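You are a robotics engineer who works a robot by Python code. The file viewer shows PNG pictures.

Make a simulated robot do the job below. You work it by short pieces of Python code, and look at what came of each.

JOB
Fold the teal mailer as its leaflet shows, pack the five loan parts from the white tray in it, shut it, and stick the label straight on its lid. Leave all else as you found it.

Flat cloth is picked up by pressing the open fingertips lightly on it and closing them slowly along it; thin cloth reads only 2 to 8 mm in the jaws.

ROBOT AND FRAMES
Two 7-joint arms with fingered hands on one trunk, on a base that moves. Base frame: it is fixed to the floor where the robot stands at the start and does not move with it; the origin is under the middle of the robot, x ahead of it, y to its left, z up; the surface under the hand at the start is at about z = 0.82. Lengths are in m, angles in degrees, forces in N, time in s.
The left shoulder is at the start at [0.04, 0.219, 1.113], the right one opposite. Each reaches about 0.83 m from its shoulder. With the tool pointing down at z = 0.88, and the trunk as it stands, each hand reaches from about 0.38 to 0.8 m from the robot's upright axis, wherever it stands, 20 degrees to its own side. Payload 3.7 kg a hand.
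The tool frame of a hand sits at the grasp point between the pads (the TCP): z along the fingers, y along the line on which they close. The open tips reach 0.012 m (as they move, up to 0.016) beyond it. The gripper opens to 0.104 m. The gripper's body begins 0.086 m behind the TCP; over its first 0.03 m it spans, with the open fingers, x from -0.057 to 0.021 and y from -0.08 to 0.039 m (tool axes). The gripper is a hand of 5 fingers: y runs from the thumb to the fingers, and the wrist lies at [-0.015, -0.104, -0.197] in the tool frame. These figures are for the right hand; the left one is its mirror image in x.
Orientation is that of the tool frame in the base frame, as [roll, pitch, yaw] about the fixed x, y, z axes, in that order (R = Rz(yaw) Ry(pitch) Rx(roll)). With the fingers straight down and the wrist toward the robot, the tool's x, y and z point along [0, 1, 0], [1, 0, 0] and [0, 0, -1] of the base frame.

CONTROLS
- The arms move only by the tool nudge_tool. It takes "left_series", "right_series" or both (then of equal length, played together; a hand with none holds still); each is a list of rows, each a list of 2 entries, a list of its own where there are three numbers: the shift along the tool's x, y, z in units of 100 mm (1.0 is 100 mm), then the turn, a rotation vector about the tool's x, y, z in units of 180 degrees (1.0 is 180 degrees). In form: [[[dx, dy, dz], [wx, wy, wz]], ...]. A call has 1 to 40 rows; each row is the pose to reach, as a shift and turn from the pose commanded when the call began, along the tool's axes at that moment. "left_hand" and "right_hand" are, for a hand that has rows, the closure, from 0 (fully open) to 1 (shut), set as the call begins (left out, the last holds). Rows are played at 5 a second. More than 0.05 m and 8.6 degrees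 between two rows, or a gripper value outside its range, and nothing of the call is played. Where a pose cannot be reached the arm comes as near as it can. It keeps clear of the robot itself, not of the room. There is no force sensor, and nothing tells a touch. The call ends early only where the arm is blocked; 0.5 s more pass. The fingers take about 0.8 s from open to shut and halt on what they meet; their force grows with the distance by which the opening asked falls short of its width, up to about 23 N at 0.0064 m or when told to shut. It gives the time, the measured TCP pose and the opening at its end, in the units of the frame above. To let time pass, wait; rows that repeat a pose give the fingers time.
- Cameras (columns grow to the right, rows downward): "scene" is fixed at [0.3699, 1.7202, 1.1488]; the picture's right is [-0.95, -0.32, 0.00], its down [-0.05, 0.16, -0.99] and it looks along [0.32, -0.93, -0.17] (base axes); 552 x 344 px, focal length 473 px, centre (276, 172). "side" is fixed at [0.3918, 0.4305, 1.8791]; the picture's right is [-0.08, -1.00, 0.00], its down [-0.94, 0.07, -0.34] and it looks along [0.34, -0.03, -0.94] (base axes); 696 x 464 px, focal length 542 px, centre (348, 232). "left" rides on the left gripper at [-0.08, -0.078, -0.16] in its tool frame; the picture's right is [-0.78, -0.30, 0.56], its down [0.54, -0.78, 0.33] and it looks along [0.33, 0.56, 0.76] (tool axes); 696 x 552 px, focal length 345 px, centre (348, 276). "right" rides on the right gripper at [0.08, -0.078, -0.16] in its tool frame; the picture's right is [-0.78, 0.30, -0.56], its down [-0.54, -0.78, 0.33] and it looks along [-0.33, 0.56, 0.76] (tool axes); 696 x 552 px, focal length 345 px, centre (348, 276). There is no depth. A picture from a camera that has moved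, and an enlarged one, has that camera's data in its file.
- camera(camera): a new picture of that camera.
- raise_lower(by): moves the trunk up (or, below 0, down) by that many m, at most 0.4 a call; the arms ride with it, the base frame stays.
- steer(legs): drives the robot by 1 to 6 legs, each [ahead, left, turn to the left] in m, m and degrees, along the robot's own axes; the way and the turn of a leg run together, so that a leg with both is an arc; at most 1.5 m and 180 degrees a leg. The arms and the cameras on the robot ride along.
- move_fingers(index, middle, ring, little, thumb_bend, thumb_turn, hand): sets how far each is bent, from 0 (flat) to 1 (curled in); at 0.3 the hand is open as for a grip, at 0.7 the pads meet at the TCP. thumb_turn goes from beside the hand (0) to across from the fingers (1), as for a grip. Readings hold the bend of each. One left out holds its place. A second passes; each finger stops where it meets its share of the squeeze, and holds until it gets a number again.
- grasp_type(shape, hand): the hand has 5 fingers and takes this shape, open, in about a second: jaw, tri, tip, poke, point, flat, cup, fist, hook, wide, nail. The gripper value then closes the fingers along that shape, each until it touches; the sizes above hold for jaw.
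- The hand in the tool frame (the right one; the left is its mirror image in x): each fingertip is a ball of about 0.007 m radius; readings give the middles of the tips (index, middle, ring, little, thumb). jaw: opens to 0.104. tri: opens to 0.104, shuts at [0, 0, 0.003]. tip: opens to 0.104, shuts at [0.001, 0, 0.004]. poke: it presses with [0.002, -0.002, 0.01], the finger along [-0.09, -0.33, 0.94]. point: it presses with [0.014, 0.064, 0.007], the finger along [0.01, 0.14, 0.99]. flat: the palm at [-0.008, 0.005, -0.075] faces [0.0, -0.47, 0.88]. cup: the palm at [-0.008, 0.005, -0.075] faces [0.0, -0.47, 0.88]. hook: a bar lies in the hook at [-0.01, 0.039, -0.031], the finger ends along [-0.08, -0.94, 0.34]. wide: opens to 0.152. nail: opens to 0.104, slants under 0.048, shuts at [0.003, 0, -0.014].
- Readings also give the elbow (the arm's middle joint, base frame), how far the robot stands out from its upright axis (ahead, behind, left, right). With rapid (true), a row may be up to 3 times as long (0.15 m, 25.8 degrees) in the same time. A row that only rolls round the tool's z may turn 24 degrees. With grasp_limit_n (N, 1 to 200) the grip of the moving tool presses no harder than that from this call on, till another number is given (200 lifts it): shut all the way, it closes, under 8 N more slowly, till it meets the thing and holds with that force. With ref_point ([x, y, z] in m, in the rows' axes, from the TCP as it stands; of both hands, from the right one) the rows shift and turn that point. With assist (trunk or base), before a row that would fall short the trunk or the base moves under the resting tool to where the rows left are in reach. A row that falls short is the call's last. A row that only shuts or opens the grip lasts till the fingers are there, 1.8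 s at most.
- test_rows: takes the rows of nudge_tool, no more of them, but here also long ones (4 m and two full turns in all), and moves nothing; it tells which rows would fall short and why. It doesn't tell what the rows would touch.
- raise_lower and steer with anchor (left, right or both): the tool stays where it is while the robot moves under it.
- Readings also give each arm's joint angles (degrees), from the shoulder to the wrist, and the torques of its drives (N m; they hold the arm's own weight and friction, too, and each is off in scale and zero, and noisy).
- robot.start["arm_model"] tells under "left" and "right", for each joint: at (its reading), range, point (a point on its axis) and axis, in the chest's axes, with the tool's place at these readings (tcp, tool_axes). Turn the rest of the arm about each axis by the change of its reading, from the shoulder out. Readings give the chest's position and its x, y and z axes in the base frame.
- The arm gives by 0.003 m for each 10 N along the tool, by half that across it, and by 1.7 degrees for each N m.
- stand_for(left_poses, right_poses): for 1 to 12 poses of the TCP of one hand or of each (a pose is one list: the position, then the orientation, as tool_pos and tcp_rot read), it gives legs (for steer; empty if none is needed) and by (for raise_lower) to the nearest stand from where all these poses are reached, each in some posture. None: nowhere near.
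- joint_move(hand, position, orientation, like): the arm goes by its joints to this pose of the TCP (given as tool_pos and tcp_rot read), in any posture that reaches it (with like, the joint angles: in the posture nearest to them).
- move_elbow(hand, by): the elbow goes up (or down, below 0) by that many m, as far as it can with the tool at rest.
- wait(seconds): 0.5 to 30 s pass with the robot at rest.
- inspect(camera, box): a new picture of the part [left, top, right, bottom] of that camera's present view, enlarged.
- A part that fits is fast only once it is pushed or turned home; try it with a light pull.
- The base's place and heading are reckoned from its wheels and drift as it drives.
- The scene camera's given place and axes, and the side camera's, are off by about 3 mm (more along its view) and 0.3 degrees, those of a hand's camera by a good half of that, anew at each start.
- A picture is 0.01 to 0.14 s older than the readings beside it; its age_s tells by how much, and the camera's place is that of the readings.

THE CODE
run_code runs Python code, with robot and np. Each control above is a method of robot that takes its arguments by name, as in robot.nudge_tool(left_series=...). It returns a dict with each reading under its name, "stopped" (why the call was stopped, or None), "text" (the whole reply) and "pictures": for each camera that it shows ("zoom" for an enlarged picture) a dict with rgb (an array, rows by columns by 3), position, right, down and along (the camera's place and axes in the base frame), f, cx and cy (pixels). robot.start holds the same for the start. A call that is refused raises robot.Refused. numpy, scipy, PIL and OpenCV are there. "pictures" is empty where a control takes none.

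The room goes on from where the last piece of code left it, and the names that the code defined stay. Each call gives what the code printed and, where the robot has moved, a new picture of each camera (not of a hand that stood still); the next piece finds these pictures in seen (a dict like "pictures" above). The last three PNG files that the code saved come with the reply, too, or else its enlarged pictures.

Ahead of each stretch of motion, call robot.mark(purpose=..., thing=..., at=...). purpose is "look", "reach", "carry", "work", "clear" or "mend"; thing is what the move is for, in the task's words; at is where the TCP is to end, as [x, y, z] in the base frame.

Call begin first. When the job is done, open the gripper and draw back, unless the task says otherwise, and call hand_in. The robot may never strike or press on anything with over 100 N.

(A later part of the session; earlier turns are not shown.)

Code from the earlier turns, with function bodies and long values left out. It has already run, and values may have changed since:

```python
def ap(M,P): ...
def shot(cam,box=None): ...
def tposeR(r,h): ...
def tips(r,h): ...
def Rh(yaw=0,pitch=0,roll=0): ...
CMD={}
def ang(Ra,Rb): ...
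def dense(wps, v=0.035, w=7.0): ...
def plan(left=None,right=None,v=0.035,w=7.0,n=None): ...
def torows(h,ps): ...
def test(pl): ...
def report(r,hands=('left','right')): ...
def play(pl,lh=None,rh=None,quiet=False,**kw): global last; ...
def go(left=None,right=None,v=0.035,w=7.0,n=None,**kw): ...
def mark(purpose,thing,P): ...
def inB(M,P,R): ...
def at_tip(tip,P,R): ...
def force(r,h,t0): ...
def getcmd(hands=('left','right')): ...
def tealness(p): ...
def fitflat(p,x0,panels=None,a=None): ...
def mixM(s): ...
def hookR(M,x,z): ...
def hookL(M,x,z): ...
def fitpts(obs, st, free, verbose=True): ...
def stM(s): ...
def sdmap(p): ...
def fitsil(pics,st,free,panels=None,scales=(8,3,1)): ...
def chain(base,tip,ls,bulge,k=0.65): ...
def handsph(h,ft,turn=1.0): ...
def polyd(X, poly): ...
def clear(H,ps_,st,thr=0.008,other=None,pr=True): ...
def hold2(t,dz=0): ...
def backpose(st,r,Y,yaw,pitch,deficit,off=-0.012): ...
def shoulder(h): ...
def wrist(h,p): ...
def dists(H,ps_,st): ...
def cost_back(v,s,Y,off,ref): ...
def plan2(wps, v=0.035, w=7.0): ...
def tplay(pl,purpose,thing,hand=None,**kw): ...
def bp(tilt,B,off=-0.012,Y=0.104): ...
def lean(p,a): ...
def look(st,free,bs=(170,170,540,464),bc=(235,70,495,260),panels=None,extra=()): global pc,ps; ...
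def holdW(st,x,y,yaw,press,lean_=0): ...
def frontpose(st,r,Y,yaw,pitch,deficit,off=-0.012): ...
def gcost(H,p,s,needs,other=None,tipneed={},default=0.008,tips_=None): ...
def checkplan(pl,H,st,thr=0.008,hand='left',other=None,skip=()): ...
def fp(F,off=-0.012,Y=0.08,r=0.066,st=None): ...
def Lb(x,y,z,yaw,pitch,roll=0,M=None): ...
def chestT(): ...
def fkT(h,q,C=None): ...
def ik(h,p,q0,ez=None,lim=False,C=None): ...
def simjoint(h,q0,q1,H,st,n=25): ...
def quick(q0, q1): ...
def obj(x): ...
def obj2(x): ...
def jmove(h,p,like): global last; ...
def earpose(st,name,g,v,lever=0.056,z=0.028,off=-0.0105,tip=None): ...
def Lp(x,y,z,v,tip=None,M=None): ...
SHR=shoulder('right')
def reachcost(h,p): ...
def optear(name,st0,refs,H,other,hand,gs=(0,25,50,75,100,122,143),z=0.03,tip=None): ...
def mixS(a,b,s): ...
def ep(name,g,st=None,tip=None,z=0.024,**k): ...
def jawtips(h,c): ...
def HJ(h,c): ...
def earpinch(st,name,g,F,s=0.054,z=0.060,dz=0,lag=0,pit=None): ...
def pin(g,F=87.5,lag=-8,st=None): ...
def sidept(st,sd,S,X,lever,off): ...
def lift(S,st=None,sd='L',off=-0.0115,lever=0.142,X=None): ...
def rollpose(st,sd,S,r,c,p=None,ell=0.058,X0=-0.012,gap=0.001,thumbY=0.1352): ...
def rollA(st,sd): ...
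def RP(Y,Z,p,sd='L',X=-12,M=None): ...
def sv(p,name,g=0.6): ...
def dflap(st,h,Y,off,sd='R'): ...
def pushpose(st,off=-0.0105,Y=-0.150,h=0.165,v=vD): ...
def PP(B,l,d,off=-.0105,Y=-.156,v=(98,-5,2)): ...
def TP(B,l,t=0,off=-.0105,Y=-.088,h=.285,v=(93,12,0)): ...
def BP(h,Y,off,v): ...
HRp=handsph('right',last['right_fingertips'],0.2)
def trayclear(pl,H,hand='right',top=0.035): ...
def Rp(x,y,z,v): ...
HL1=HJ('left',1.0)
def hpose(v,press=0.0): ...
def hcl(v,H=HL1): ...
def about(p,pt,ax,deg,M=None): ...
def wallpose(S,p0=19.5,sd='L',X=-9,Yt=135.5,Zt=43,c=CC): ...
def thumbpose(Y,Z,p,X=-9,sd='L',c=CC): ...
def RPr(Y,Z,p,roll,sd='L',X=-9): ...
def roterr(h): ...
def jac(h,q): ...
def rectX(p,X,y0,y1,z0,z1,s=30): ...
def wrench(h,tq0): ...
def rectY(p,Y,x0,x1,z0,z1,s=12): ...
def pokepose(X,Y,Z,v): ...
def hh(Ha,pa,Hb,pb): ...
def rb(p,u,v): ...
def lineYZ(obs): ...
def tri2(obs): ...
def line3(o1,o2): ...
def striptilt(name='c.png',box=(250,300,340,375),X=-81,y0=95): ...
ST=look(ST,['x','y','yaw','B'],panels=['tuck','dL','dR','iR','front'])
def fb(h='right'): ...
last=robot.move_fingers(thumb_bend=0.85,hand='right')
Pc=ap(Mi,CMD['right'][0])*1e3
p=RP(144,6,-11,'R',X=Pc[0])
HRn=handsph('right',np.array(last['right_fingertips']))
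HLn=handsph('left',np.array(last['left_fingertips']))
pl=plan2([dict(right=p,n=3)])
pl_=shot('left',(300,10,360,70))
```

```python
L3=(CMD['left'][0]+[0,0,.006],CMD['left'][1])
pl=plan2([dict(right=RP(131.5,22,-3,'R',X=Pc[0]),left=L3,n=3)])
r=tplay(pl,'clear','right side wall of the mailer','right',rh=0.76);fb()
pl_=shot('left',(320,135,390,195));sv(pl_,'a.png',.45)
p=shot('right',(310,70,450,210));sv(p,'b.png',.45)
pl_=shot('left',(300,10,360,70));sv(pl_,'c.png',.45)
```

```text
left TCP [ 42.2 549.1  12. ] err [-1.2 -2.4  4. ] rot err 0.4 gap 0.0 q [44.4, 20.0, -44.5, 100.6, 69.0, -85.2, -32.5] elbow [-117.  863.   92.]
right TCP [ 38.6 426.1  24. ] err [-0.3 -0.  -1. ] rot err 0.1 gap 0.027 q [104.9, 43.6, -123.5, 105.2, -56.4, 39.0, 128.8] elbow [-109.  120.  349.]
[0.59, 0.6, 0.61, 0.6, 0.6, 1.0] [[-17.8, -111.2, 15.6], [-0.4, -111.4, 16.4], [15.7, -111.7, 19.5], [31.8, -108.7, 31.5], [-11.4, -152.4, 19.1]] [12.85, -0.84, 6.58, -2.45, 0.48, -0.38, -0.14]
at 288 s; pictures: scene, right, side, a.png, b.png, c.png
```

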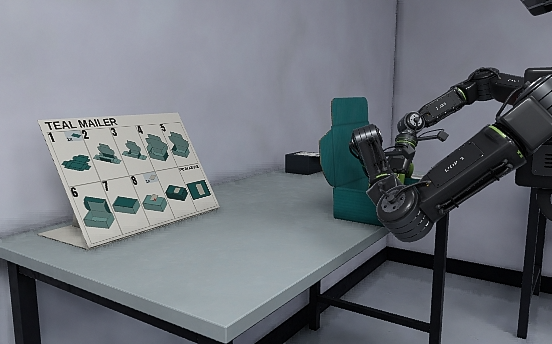

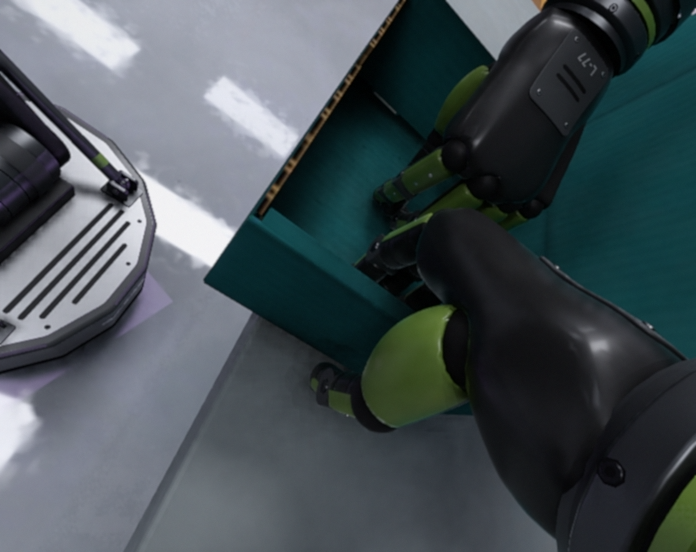

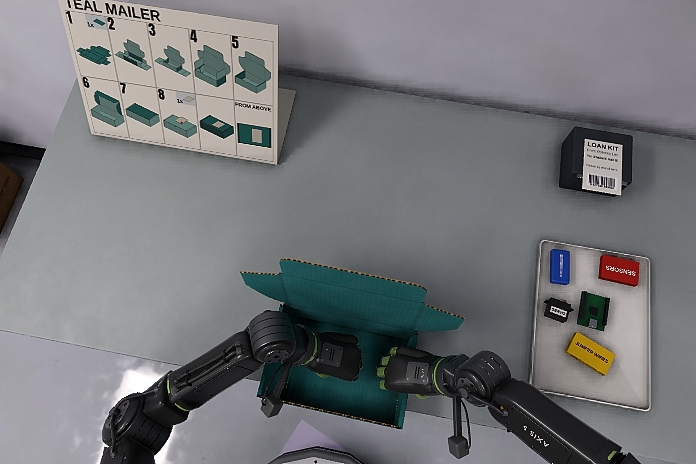

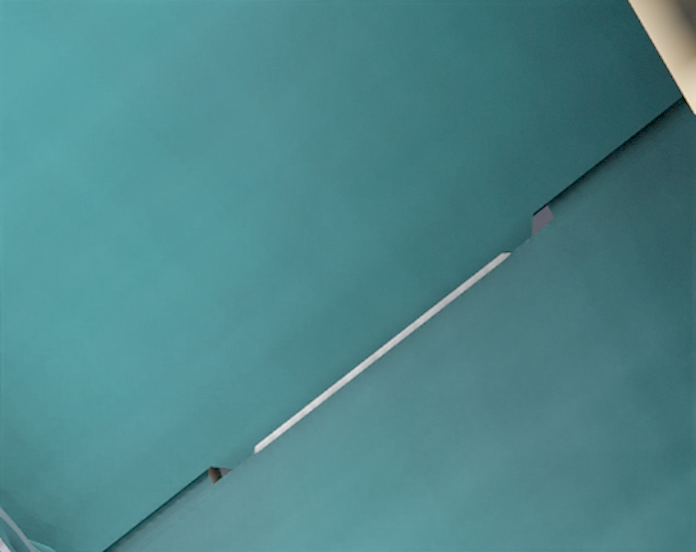

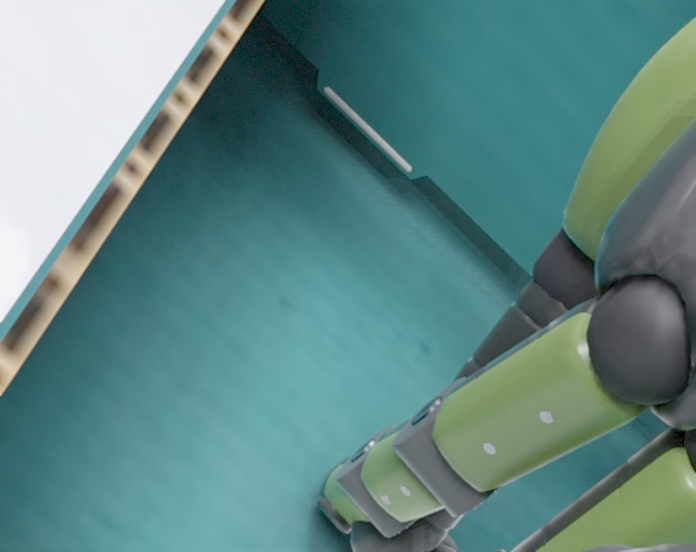

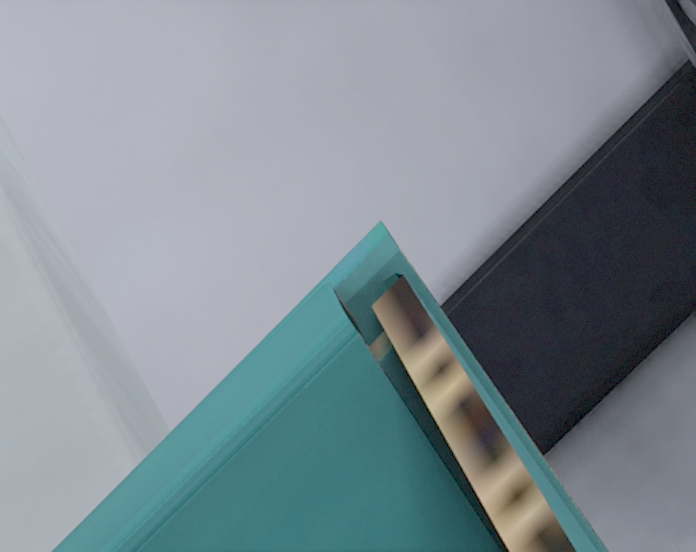

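```python
pl_=shot('left');sv(pl_,'a.png',.55)
pl2=shot('left',(440,400,620,552));sv(pl2,'b.png',.45)
ps=shot('side',(250,300,330,410));sv(ps,'c.png',.45)
```

```text
at 288 s; pictures: a.png, b.png, c.png
```

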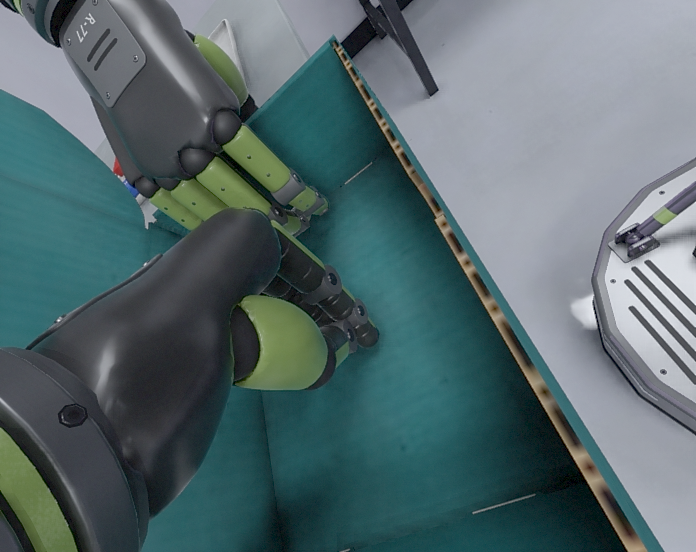

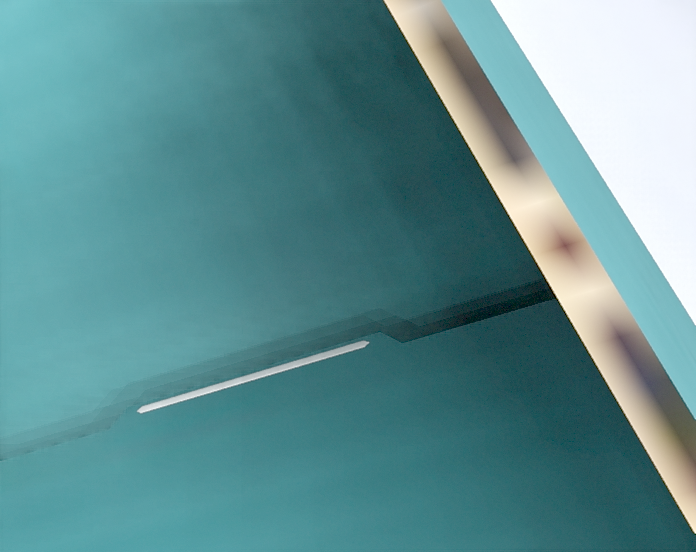

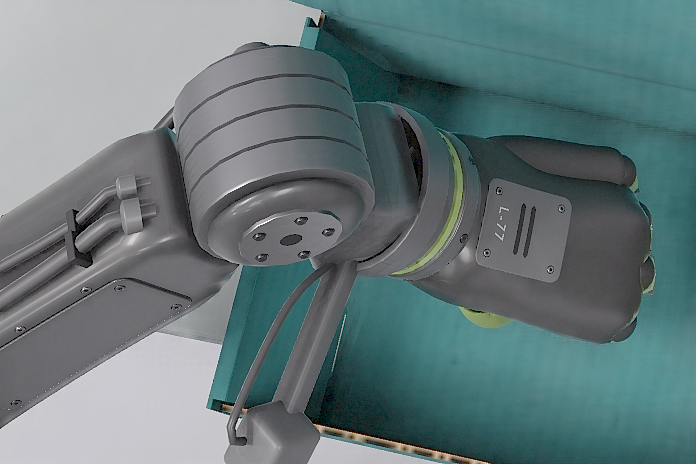

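```python
s=look(dict(ST,y=.547,SR=90,rR=180),['x','y','yaw','B'],panels=['tuck','dL','dR','front'])
ST.update({k:s[k] for k in('x','y','yaw','B')});ST.update(SR=90,rR=180);M0=stM(ST);Mi=np.linalg.inv(M0)
def onZ(p,u,v,Z):
    o,d=rb(p,u,v);return (o+d*(Z-o[2])/d[2]).round(1)
pl3=shot('left',(320,135,390,195))
print(onZ(pl2,138,411,1.5),onZ(pl2,368,343,1.5),onZ(pl3,256,450,0),onZ(pl3,508,256,0))
pr_=shot('right',(340,60,420,130));sv(pr_,'c.png',.45)
```

```text
{'x': 0.0505, 'y': 0.5514, 'yaw': -1.0, 'B': 85.6} inliers 107
[-29.3  88.3   1.5] [-55.8  88.5   1.5] [ -33.8 -119.     0. ] [ -58.8 -118.6    0. ]
at 288 s; pictures: a.png, b.png, c.png
```

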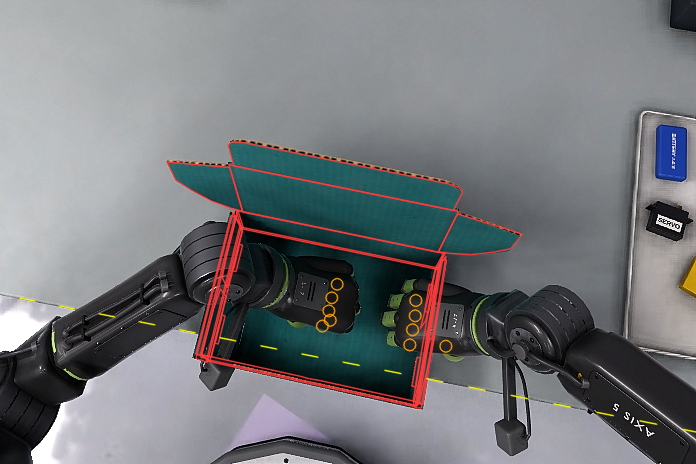

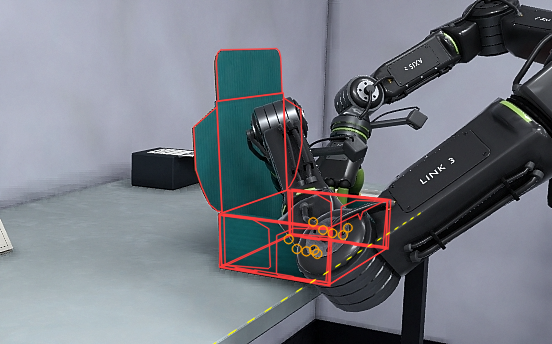

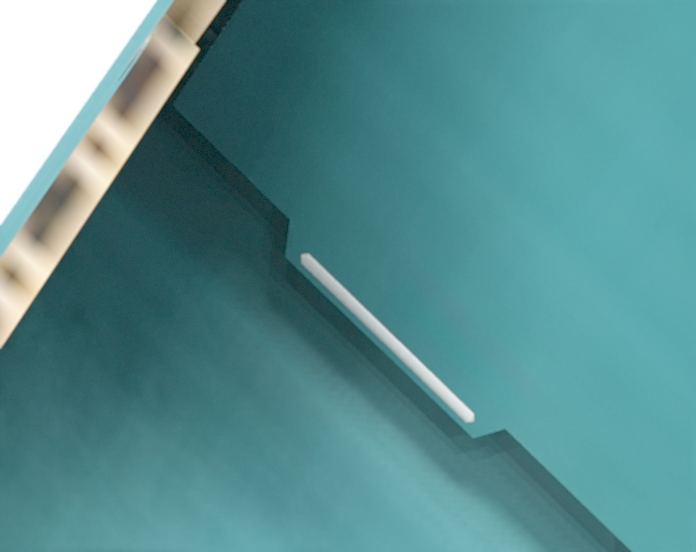

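```python
ST.update(rL=155,SL=89,eFR=90,eBR=90,F=90.5)
HL45=HJ('left',.45)
a=CMD['left']
wl=[dict(left=(a[0]+[0,0.004,0.045],a[1]),right=RP(123.5,22,0,'R')),dict(left=RP(40,100,0,'L')),dict(left=RP(95,112,0,'L')),dict(left=RP(106,80,0,'L')),dict(left=RP(106,23,0,'L'),v=.03)]
pl=plan2(wl)
checkplan(pl,HL45,ST,0.007,'left',HJ('right',.8))
pA=plan2(wl[:2]);checkplan(pA,HL1,ST,0.007,'left',HJ('right',.8))
```

```text
left (0, [('OTHER mid1', 'mid1', 4.4)])
left (1, [('OTHER mid1', 'mid2', 16.6)])
left (6, [('SL', 'thT', 6.7)])
left rows 9
left (0, [('OTHER mid1', 'mid1', 19.8)])
left rows 4
at 288 s; pictures: none, as the robot has not moved
```

```python
pl=plan2([dict(left=(a[0]+[0,0.008,0.04],a[1]),right=RP(123.5,22,0,'R')),dict(left=RP(50,98,0,'L'))])
r=tplay(pl,'mend','left inner wall of the mailer','left',rh=1.0,grasp_limit_n=200,quiet=True)
pl=plan2([dict(left=RP(92,110,0,'L')),dict(left=RP(106,85,0,'L')),dict(left=RP(107,23,0,'L'),v=.03)])
r=tplay(pl,'mend','left inner wall of the mailer','left',lh=.45);fb('left');fb()
s=look(ST,['x','y','yaw','B'],panels=['tuck','dL','dR','front'])
pr_=shot('right',(300,30,460,190));sv(pr_,'c.png',.45)
```

```text
left TCP [ 41.5 659.2  24.4] err [ 1.1  0.6 -1.6] rot err 0.2 gap 0.0552 q [40.3, 33.8, -34.8, 105.4, 79.7, -89.8, -41.6] elbow [-151.  937.  104.]
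[0.48, 0.48, 0.48, 0.48, 0.5, 1.0] [[-16.6, 72.7, 17.7], [0.5, 72.5, 16.9], [17.0, 71.7, 21.2], [31.4, 69.0, 33.3], [-11.2, 144.2, 18.3]] [12.08, 3.53, 5.1, 4.98, 0.79, 0.68, -0.14]
[0.69, 0.7, 0.71, 0.71, 0.68, 1.0] [[-16.6, -113.0, 17.0], [1.3, -114.9, 18.8], [17.0, -118.3, 21.1], [33.5, -119.2, 33.4], [-12.1, -132.5, 18.3]] [12.55, -1.17, 7.07, -2.57, 0.57, -0.46, -0.2]
{'x': 0.0656, 'y': 0.5499, 'yaw': -8.2, 'B': 86.0} inliers 127
at 292 s; pictures: scene, right, left, side, a.png, b.png, c.png
```

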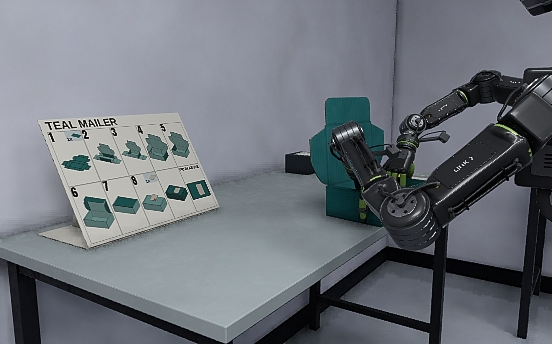

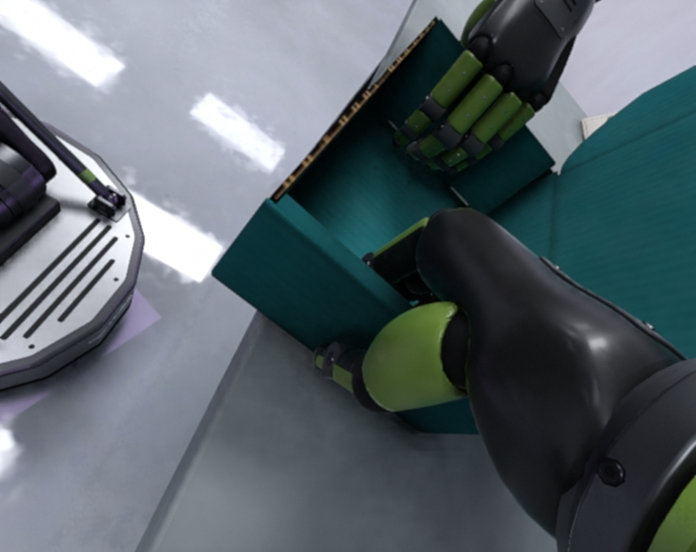

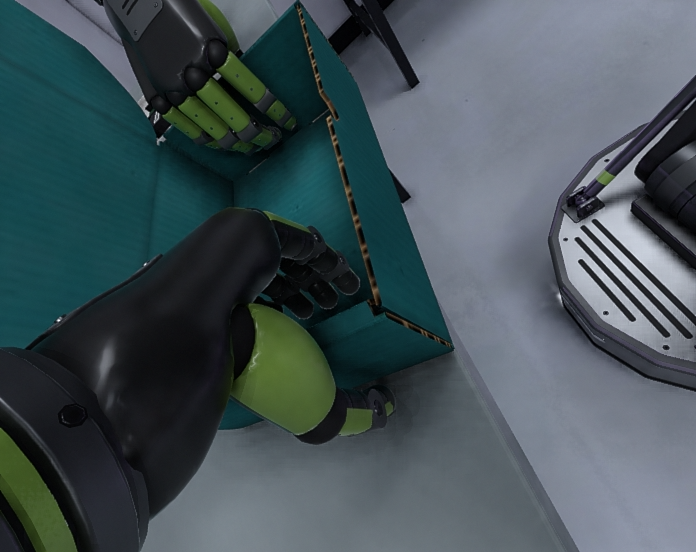

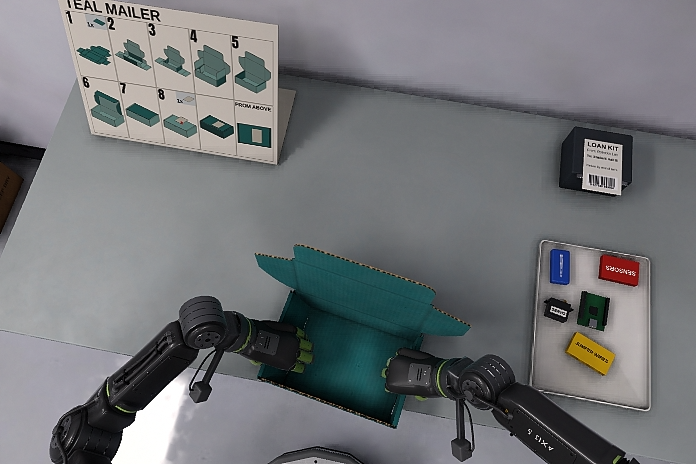

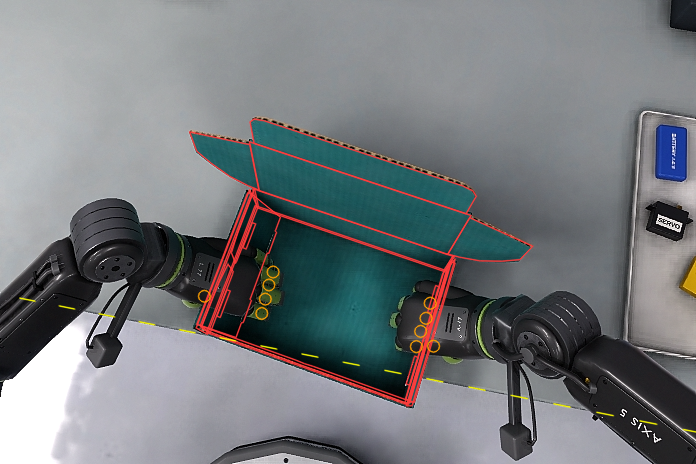

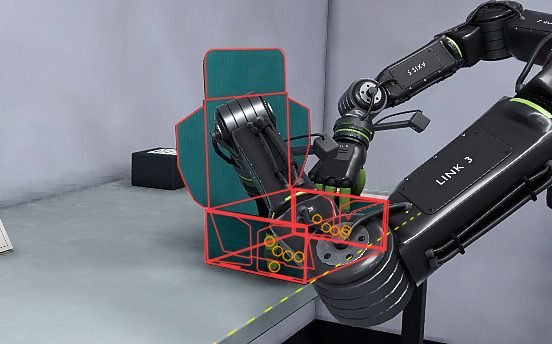

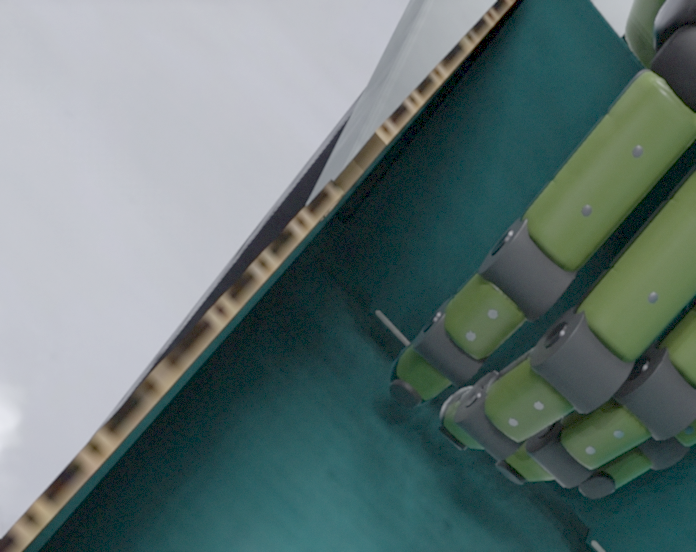

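```python
ST.update({k:s[k] for k in('x','y','yaw','B')});M0=stM(ST);Mi=np.linalg.inv(M0)
fb('left');fb();print(ap(Mi,CMD['left'][0])*1e3,ap(Mi,CMD['right'][0])*1e3)
pl=plan2([dict(left=RP(122.5,22,0,'L',X=-38),n=3)])
r=tplay(pl,'mend','left inner wall of the mailer','left',lh=1.0,grasp_limit_n=200);fb('left');fb()
s=look(dict(ST,rL=180),['x','y','yaw','B'],panels=['tuck','dL','dR','front'])
pr_=shot('right',(350,60,510,220));sv(pr_,'c.png',.45)
```

```text
[0.48, 0.48, 0.48, 0.48, 0.5, 1.0] [[-40.7, 69.4, 17.7], [-23.7, 71.4, 16.9], [-7.2, 72.6, 21.2], [7.4, 71.7, 33.3], [-44.2, 141.0, 18.3]] [12.08, 3.53, 5.1, 4.98, 0.79, 0.68, -0.14]
[0.69, 0.7, 0.71, 0.71, 0.68, 1.0] [[-17.5, -114.8, 17.0], [0.5, -114.5, 18.8], [16.5, -115.9, 21.1], [32.9, -114.7, 33.4], [-10.6, -133.6, 18.3]] [12.55, -1.17, 7.07, -2.57, 0.57, -0.46, -0.2]
[-40.3625 104.0391  23.    ] [ -11.6596 -124.6668   22.    ]
left TCP [ 46.4 678.1  22.6] err [ 1.   1.5 -2.4] rot err 0.3 gap 0.0317 q [42.0, 34.5, -34.6, 100.7, 84.4, -93.1, -51.2] elbow [-147.  936.  110.]
[0.59, 0.54, 0.61, 0.6, 0.6, 1.0] [[-43.8, 101.7, 15.9], [-26.8, 97.7, 16.0], [-8.9, 103.8, 19.2], [4.8, 101.0, 31.4], [-37.2, 145.2, 16.2]] [12.85, 3.73, 5.08, 4.74, 0.75, 0.46, -0.13]
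[0.69, 0.7, 0.71, 0.72, 0.68, 1.0] [[-17.1, -114.4, 17.0], [-1.2, -115.1, 16.9], [16.9, -115.5, 21.1], [30.7, -113.4, 33.4], [-10.2, -133.2, 18.3]] [13.46, -0.22, 6.04, -1.84, 0.42, -0.41, -0.12]
{'x': 0.0671, 'y': 0.5499, 'yaw': -8.6, 'B': 86.0} inliers 128
at 294 s; pictures: scene, left, side, a.png, b.png, c.png
```

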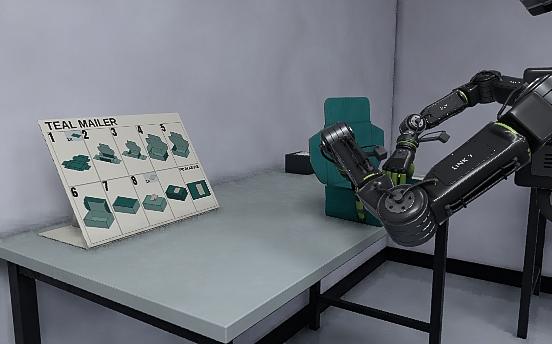

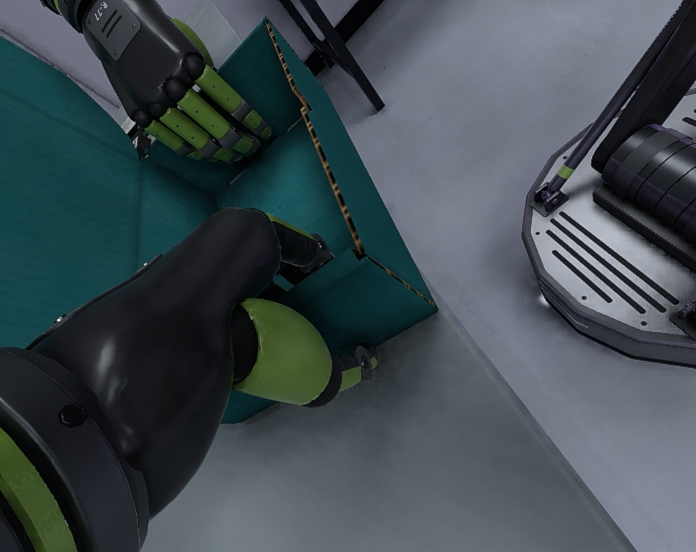

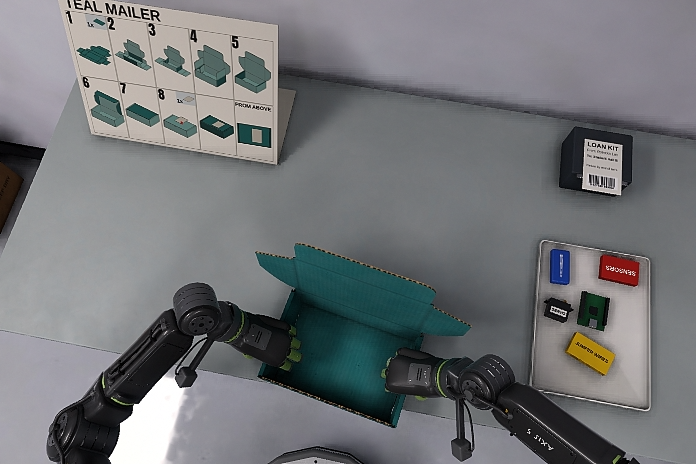

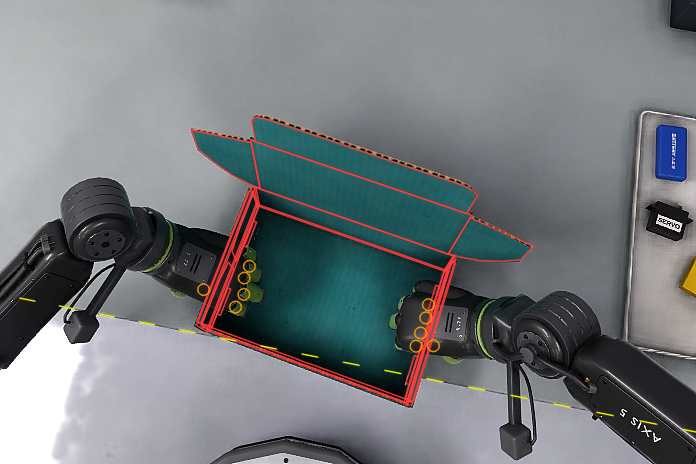

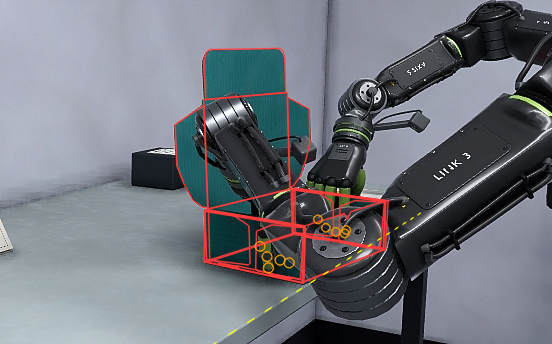

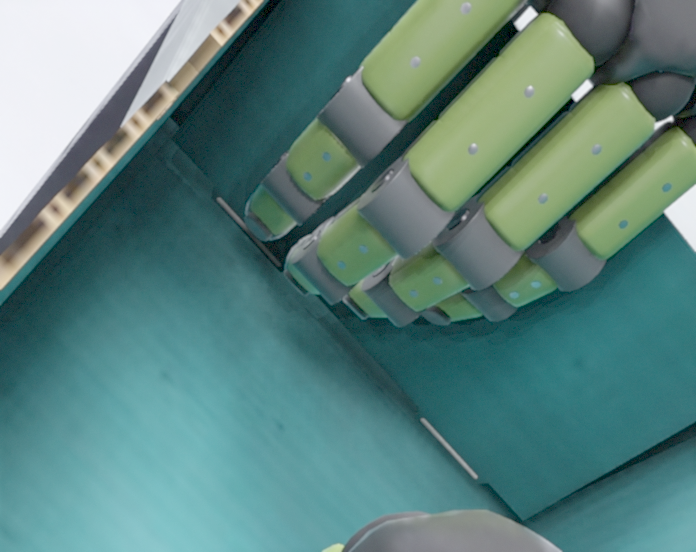

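```python
last=robot.camera(camera='right');fb('left');print(last['clock'],last['left_finger_gap'])
pr_=shot('right',(385,90,475,180));sv(pr_,'a.png',.45)
pl_=shot('left',(280,210,460,380));sv(pl_,'b.png',.45)
```

```text
Traceback (most recent call last):
  File "code201", line 1, in <module>
    last=robot.camera(camera='right');fb('left');print(last['clock'],last['left_finger_gap'])
                                      ~~^^^^^^^^
  File "code178", line 5, in fb
    def fb(h='right'): print(last[h+'_bend'],(ap(Mi,tips(last,h))*1e3).round(1).tolist(),last[h+'_joint torques'])
                             ~~~~^^^^^^^^^^^
KeyError: 'left_bend'
at 294 s; pictures: none, as the robot has not moved
```

```python
last=robot.wait(seconds=0.5);fb('left');print(last['clock'],last['left_finger_gap'])
pr_=shot('right',(385,90,475,180));sv(pr_,'a.png',.45)
pl_=shot('left',(280,210,460,380));sv(pl_,'b.png',.45)
```

```text
[0.63, 0.6, 0.62, 0.6, 0.73, 1.0] [[-43.8, 108.3, 18.2], [-26.3, 103.4, 19.7], [-11.0, 105.6, 20.9], [5.1, 101.9, 32.9], [-39.0, 127.0, 20.0]] [11.93, 1.06, 4.82, 5.56, 1.82, 1.57, -0.17]
294.4 0.0179
at 294 s; pictures: scene, left, side, a.png, b.png
```

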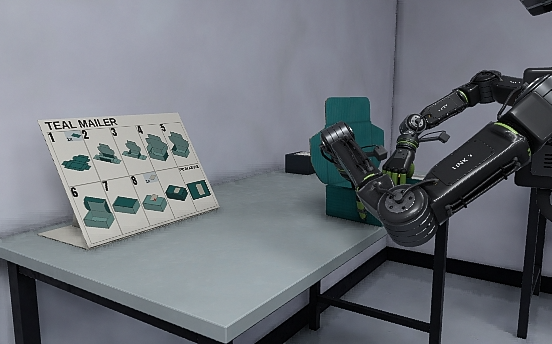

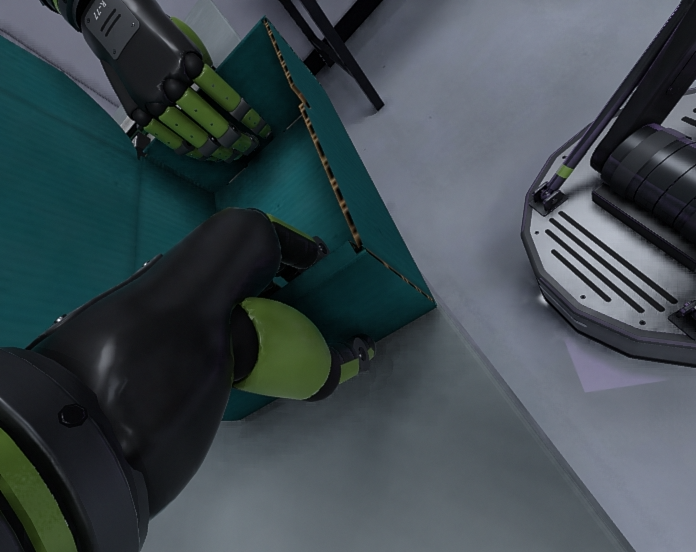

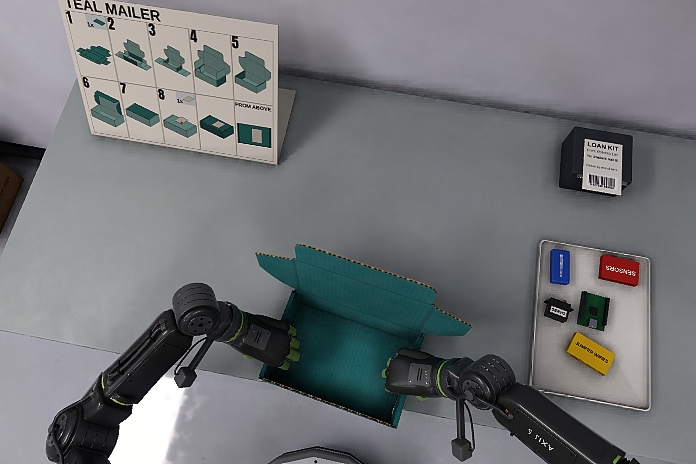

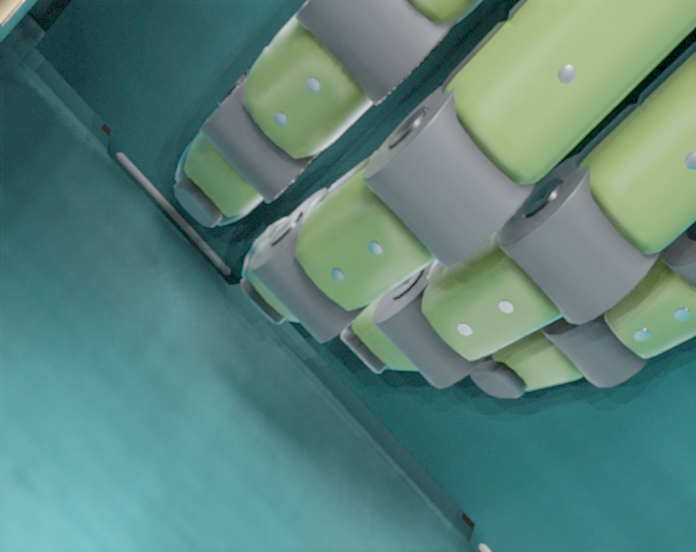

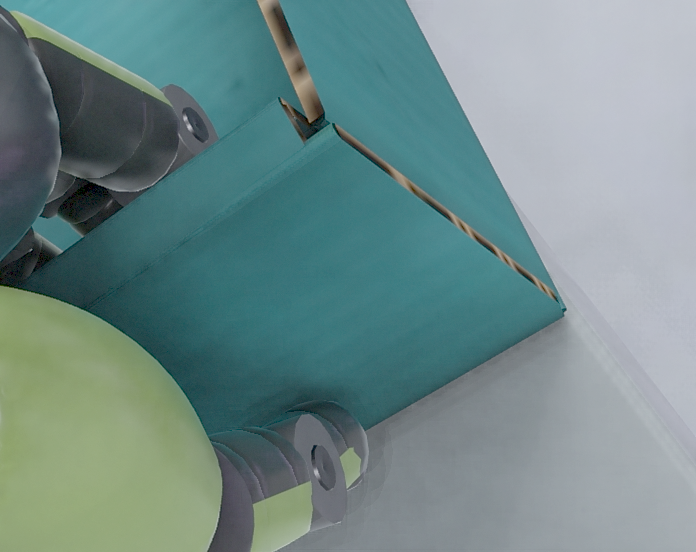

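```python
def relpose(p,Mold,Mnew):
    T=Mnew@np.linalg.inv(Mold);return (ap(T,p[0]),T[:3,:3]@p[1])
Mold=M0.copy();Mnew=stM(dict(ST,x=0.115,y=0.55,yaw=0))
wps=[]
for u,dz in((0.12,.003),(.5,.005),(.88,.003),(1,-.0005)):
    Mu=stM(dict(ST,x=ST['x']+(0.115-ST['x'])*u,y=ST['y']+(0.55-ST['y'])*u,yaw=ST['yaw']*(1-u)));Mu[2,3]+=dz
    wps.append(dict(left=relpose(CMD['left'],Mold,Mu),right=relpose(CMD['right'],Mold,Mu),v=.016,w=3))
pl=plan2(wps)
r=tplay(pl,'carry','teal mailer, back from the table edge','left')
ST.update(x=.115,y=.55,yaw=0,rL=180)
s=look(ST,['x','y','yaw','B'],panels=['tuck','dL','dR','front'])
ST.update({k:s[k] for k in('x','y','yaw','B')});M0=stM(ST);Mi=np.linalg.inv(M0);fb('left');fb()
pr_=shot('right',(385,90,495,210));sv(pr_,'c.png',.45)
```

```text
left TCP [ 75.8 675.1  23.5] err [-1.2  2.6 -1. ] rot err 0.4 gap 0.0165 q [43.9, 32.7, -34.7, 96.2, 80.7, -90.6, -47.2] elbow [-135.  929.  114.]
right TCP [103.2 423.8  24.1] err [-0.2 -1.5 -0.4] rot err 0.3 gap 0.0012 q [96.1, 38.0, -113.6, 84.5, -46.2, 53.0, 108.7] elbow [-83. 142. 318.]
{'x': 0.1166, 'y': 0.5453, 'yaw': 0.1, 'B': 85.9} inliers 135
[0.63, 0.62, 0.62, 0.62, 0.74, 1.0] [[-46.4, 111.2, 18.1], [-29.0, 110.3, 18.4], [-13.5, 111.9, 21.7], [0.8, 111.0, 33.0], [-41.3, 130.3, 19.4]] [13.28, 1.55, 5.06, 5.37, 1.25, 1.21, -0.14]
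[0.7, 0.71, 0.71, 0.71, 0.68, 1.0] [[-18.6, -115.1, 16.9], [-4.4, -114.3, 18.5], [12.7, -114.1, 21.0], [27.5, -112.3, 32.9], [-11.3, -133.8, 18.8]] [14.34, -2.07, 7.41, -1.52, 1.1, -0.69, -0.12]
at 296 s; pictures: scene, right, left, side, a.png, b.png, c.png
```

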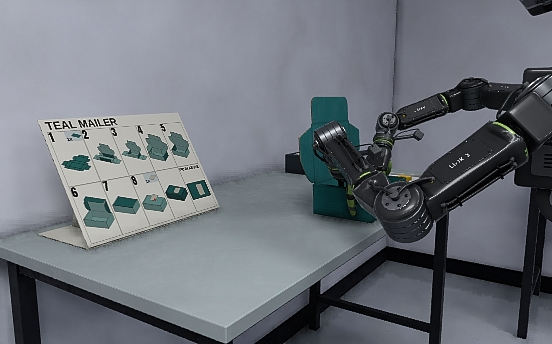

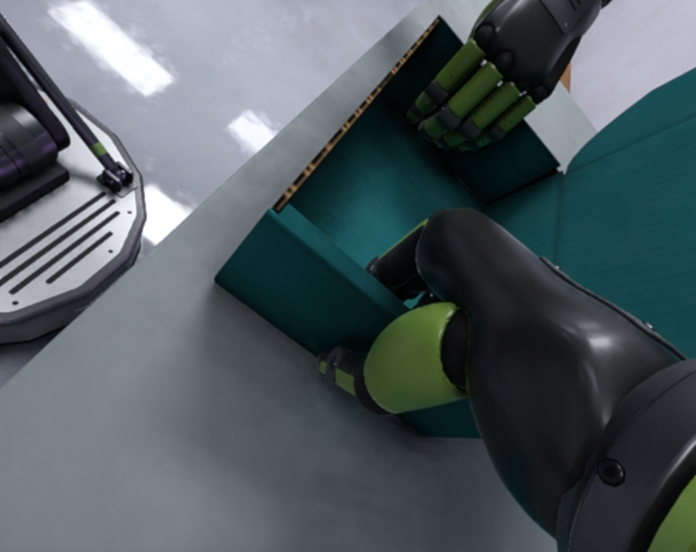

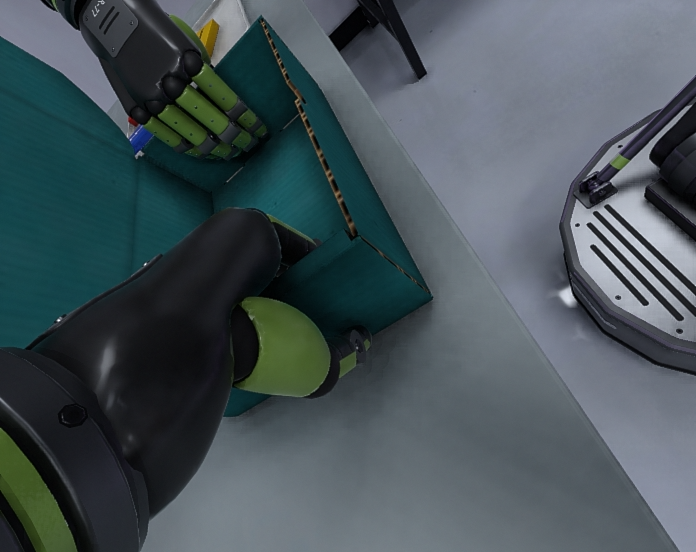

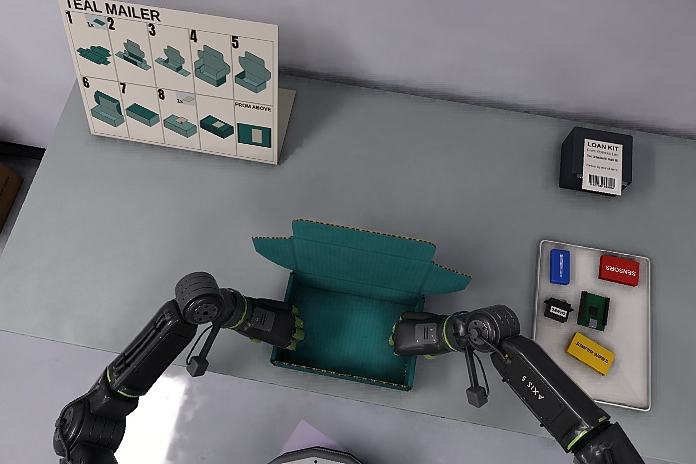

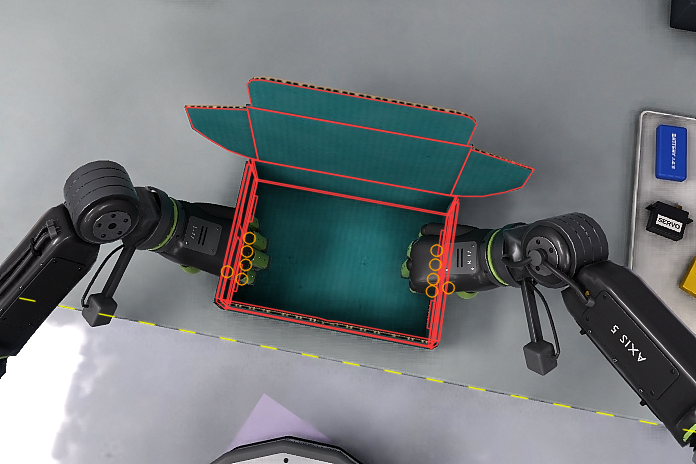

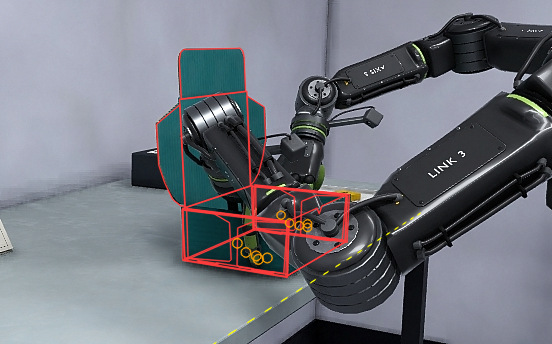

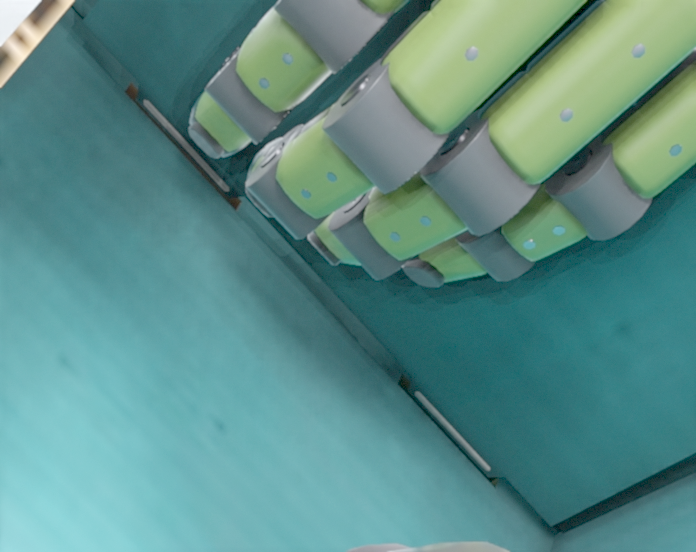

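```python
Pl=ap(Mi,CMD['left'][0])*1e3;print(Pl)
pl=plan2([dict(left=RP(Pl[1],15,-5,'L',X=Pl[0]),n=2)])
r=tplay(pl,'mend','left inner wall of the mailer','left',quiet=True);fb('left')
pr_=shot('right',(385,90,495,210));sv(pr_,'a.png',.45)
pl=plan2([dict(left=RP(Pl[1]-2,19,-5,'L',X=Pl[0]),n=2),dict(left=RP(122,60,-7,'L',X=Pl[0]+8),v=.03),dict(left=RP(122,106,-15,'L',X=-10))])
r=tplay(pl,'mend','left inner wall of the mailer','left',lh=.5);fb('left')
pr_=shot('right',(385,90,495,210));sv(pr_,'b.png',.45)
```

```text
[-39.2412 127.2785  21.5   ]
[0.64, 0.63, 0.63, 0.63, 0.74, 1.0] [[-45.8, 114.2, 12.9], [-28.6, 112.1, 14.7], [-12.7, 111.9, 17.2], [1.5, 110.2, 28.5], [-41.0, 132.1, 15.9]] [9.44, 1.22, 2.22, 4.33, 0.67, 1.21, -0.19]
left TCP [107.8 669.4 108.1] err [ 1.6  2.2 -0.9] rot err 0.2 gap 0.0527 q [65.8, 27.3, -46.5, 89.2, 79.7, -102.1, -37.0] elbow [-66. 897. 191.]
[0.5, 0.5, 0.5, 0.5, 0.5, 1.0] [[-14.5, 93.1, 92.4], [2.4, 93.4, 92.8], [18.4, 92.2, 96.2], [33.3, 86.1, 107.3], [-7.3, 157.8, 110.9]] [15.08, 1.35, 5.89, 3.85, 0.54, 0.61, -0.19]
at 300 s; pictures: scene, left, side, a.png, b.png
```

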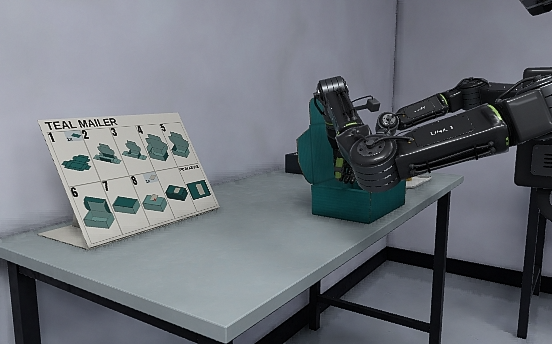

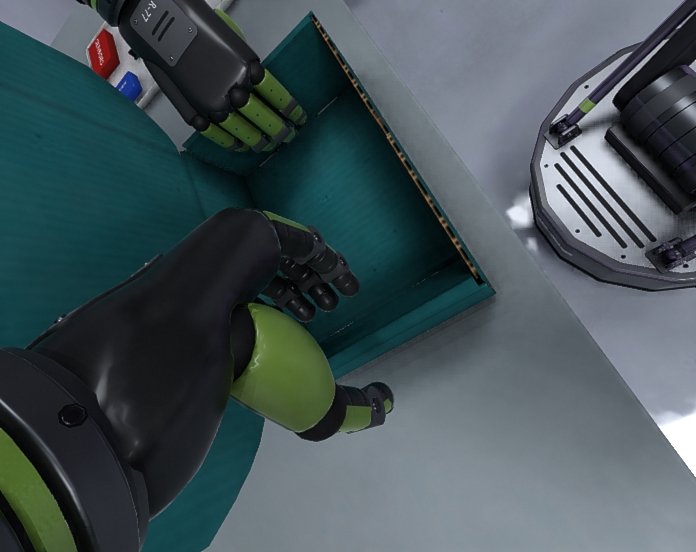

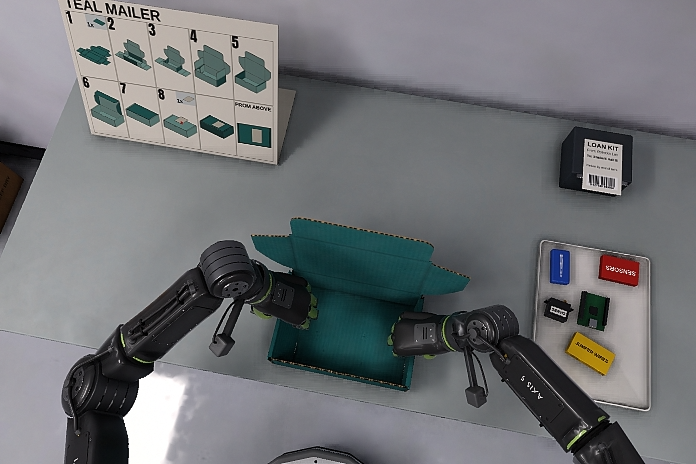

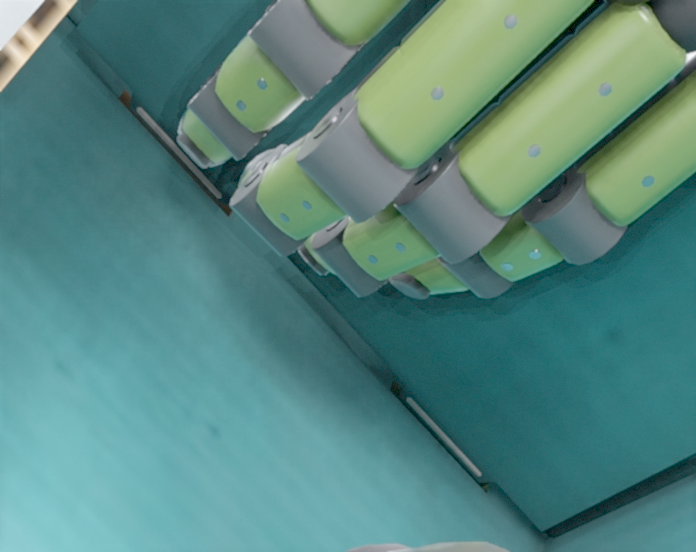

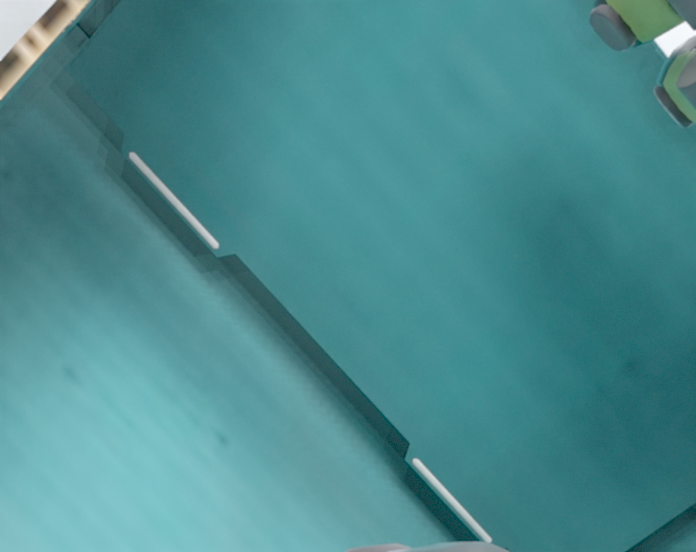

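```python
print(HRp[0][:3],len(HRp[0]))
print([ (n,(c*1e3).round().tolist()) for n,c in zip(HRp[0],HRp[1]) if n.endswith('T')])
s=look(dict(ST,rL=155),['x','y','yaw','B'],panels=['tuck','dL','dR','front'])
ST.update({k:s[k] for k in('x','y','yaw','B')});M0=stM(ST);Mi=np.linalg.inv(M0)
PT=[c for n,c in zip(HRp[0],HRp[1]) if n=='idxT'][0]
HLs=HJ('left',.9)
for yaw in (90,80,70):
  for pit in (-8,-14,-20,-26):
    p=at_tip(PT,ap(M0,[-.045,.112,.007]),M0[:3,:3]@Rh(yaw,pit))
    D=dists(HRp,p,ST);nt=np.array([not n.startswith('idx') for n in HRp[0]])
    print(yaw,pit,'left pinch',hh(HRp,p,HLs,RP(124,22,0,'L',X=14)),{k:round(D[k][nt].min()*1e3) for k in('floor','front','SR','back','lid')},round(np.linalg.norm(wrist('right',p)-SHR),3))
print(clear(HL45,RP(107,23,0,'L',X=14),dict(ST,rL=155),0.02))
```

```text
['idx1', 'idx1', 'idx1'] 87
[('idxT', [12.0, 96.0, -24.0]), ('midT', [-9.0, -13.0, -28.0]), ('ringT', [-24.0, -17.0, -34.0]), ('litT', [-36.0, -12.0, -37.0]), ('thT', [21.0, 30.0, -26.0])]
{'x': 0.1124, 'y': 0.5499, 'yaw': -0.8, 'B': 84.7} inliers 100
90 -8 left pinch (np.float64(22.7), 'palm', 'mid1') {'floor': 5, 'front': 2, 'SR': 77, 'back': 64, 'lid': 63} 0.474
90 -14 left pinch (np.float64(18.4), 'palm', 'mid1') {'floor': 15, 'front': 2, 'SR': 98, 'back': 64, 'lid': 64} 0.48
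90 -20 left pinch (np.float64(12.5), 'ring1', 'idx1') {'floor': 23, 'front': 3, 'SR': 119, 'back': 65, 'lid': 65} 0.487
90 -26 left pinch (np.float64(6.1), 'ring1', 'idx1') {'floor': 29, 'front': 3, 'SR': 132, 'back': 66, 'lid': 65} 0.498
80 -8 left pinch (np.float64(33.9), 'ring1', 'idx1') {'floor': 5, 'front': -12, 'SR': 75, 'back': 76, 'lid': 77} 0.446
80 -14 left pinch (np.float64(28.1), 'ring1', 'idx1') {'floor': 15, 'front': -12, 'SR': 96, 'back': 76, 'lid': 76} 0.454
80 -20 left pinch (np.float64(21.9), 'ring1', 'idx1') {'floor': 23, 'front': -10, 'SR': 117, 'back': 75, 'lid': 75} 0.466
80 -26 left pinch (np.float64(15.1), 'ring1', 'idx1') {'floor': 29, 'front': -8, 'SR': 127, 'back': 74, 'lid': 74} 0.48
70 -8 left pinch (np.float64(40.1), 'idxT', 'idxT') {'floor': 5, 'front': -10, 'SR': 76, 'back': 90, 'lid': 91} 0.419
70 -14 left pinch (np.float64(37.4), 'ring1', 'idx1') {'floor': 15, 'front': -7, 'SR': 97, 'back': 89, 'lid': 89} 0.431
70 -20 left pinch (np.float64(31.0), 'ring1', 'idx1') {'floor': 23, 'front': -8, 'SR': 117, 'back': 86, 'lid': 86} 0.446
70 -26 left pinch (np.float64(23.9), 'ring1', 'idx1') {'floor': 29, 'front': -8, 'SR': 126, 'back': 84, 'lid': 84} 0.464
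[('floor', 'midT', 11.7), ('back', 'lit1', 19.6), ('lid', 'lit1', 19.6), ('eBL', 'thT', 11.8), ('eFL', 'thT', 19.0), ('SL', 'thT', 8.4), ('stL', 'th0', 8.9), ('iL', 'idxT', 10.1), ('table', 'midT', 14.7)]
at 300 s; pictures: a.png, b.png
```

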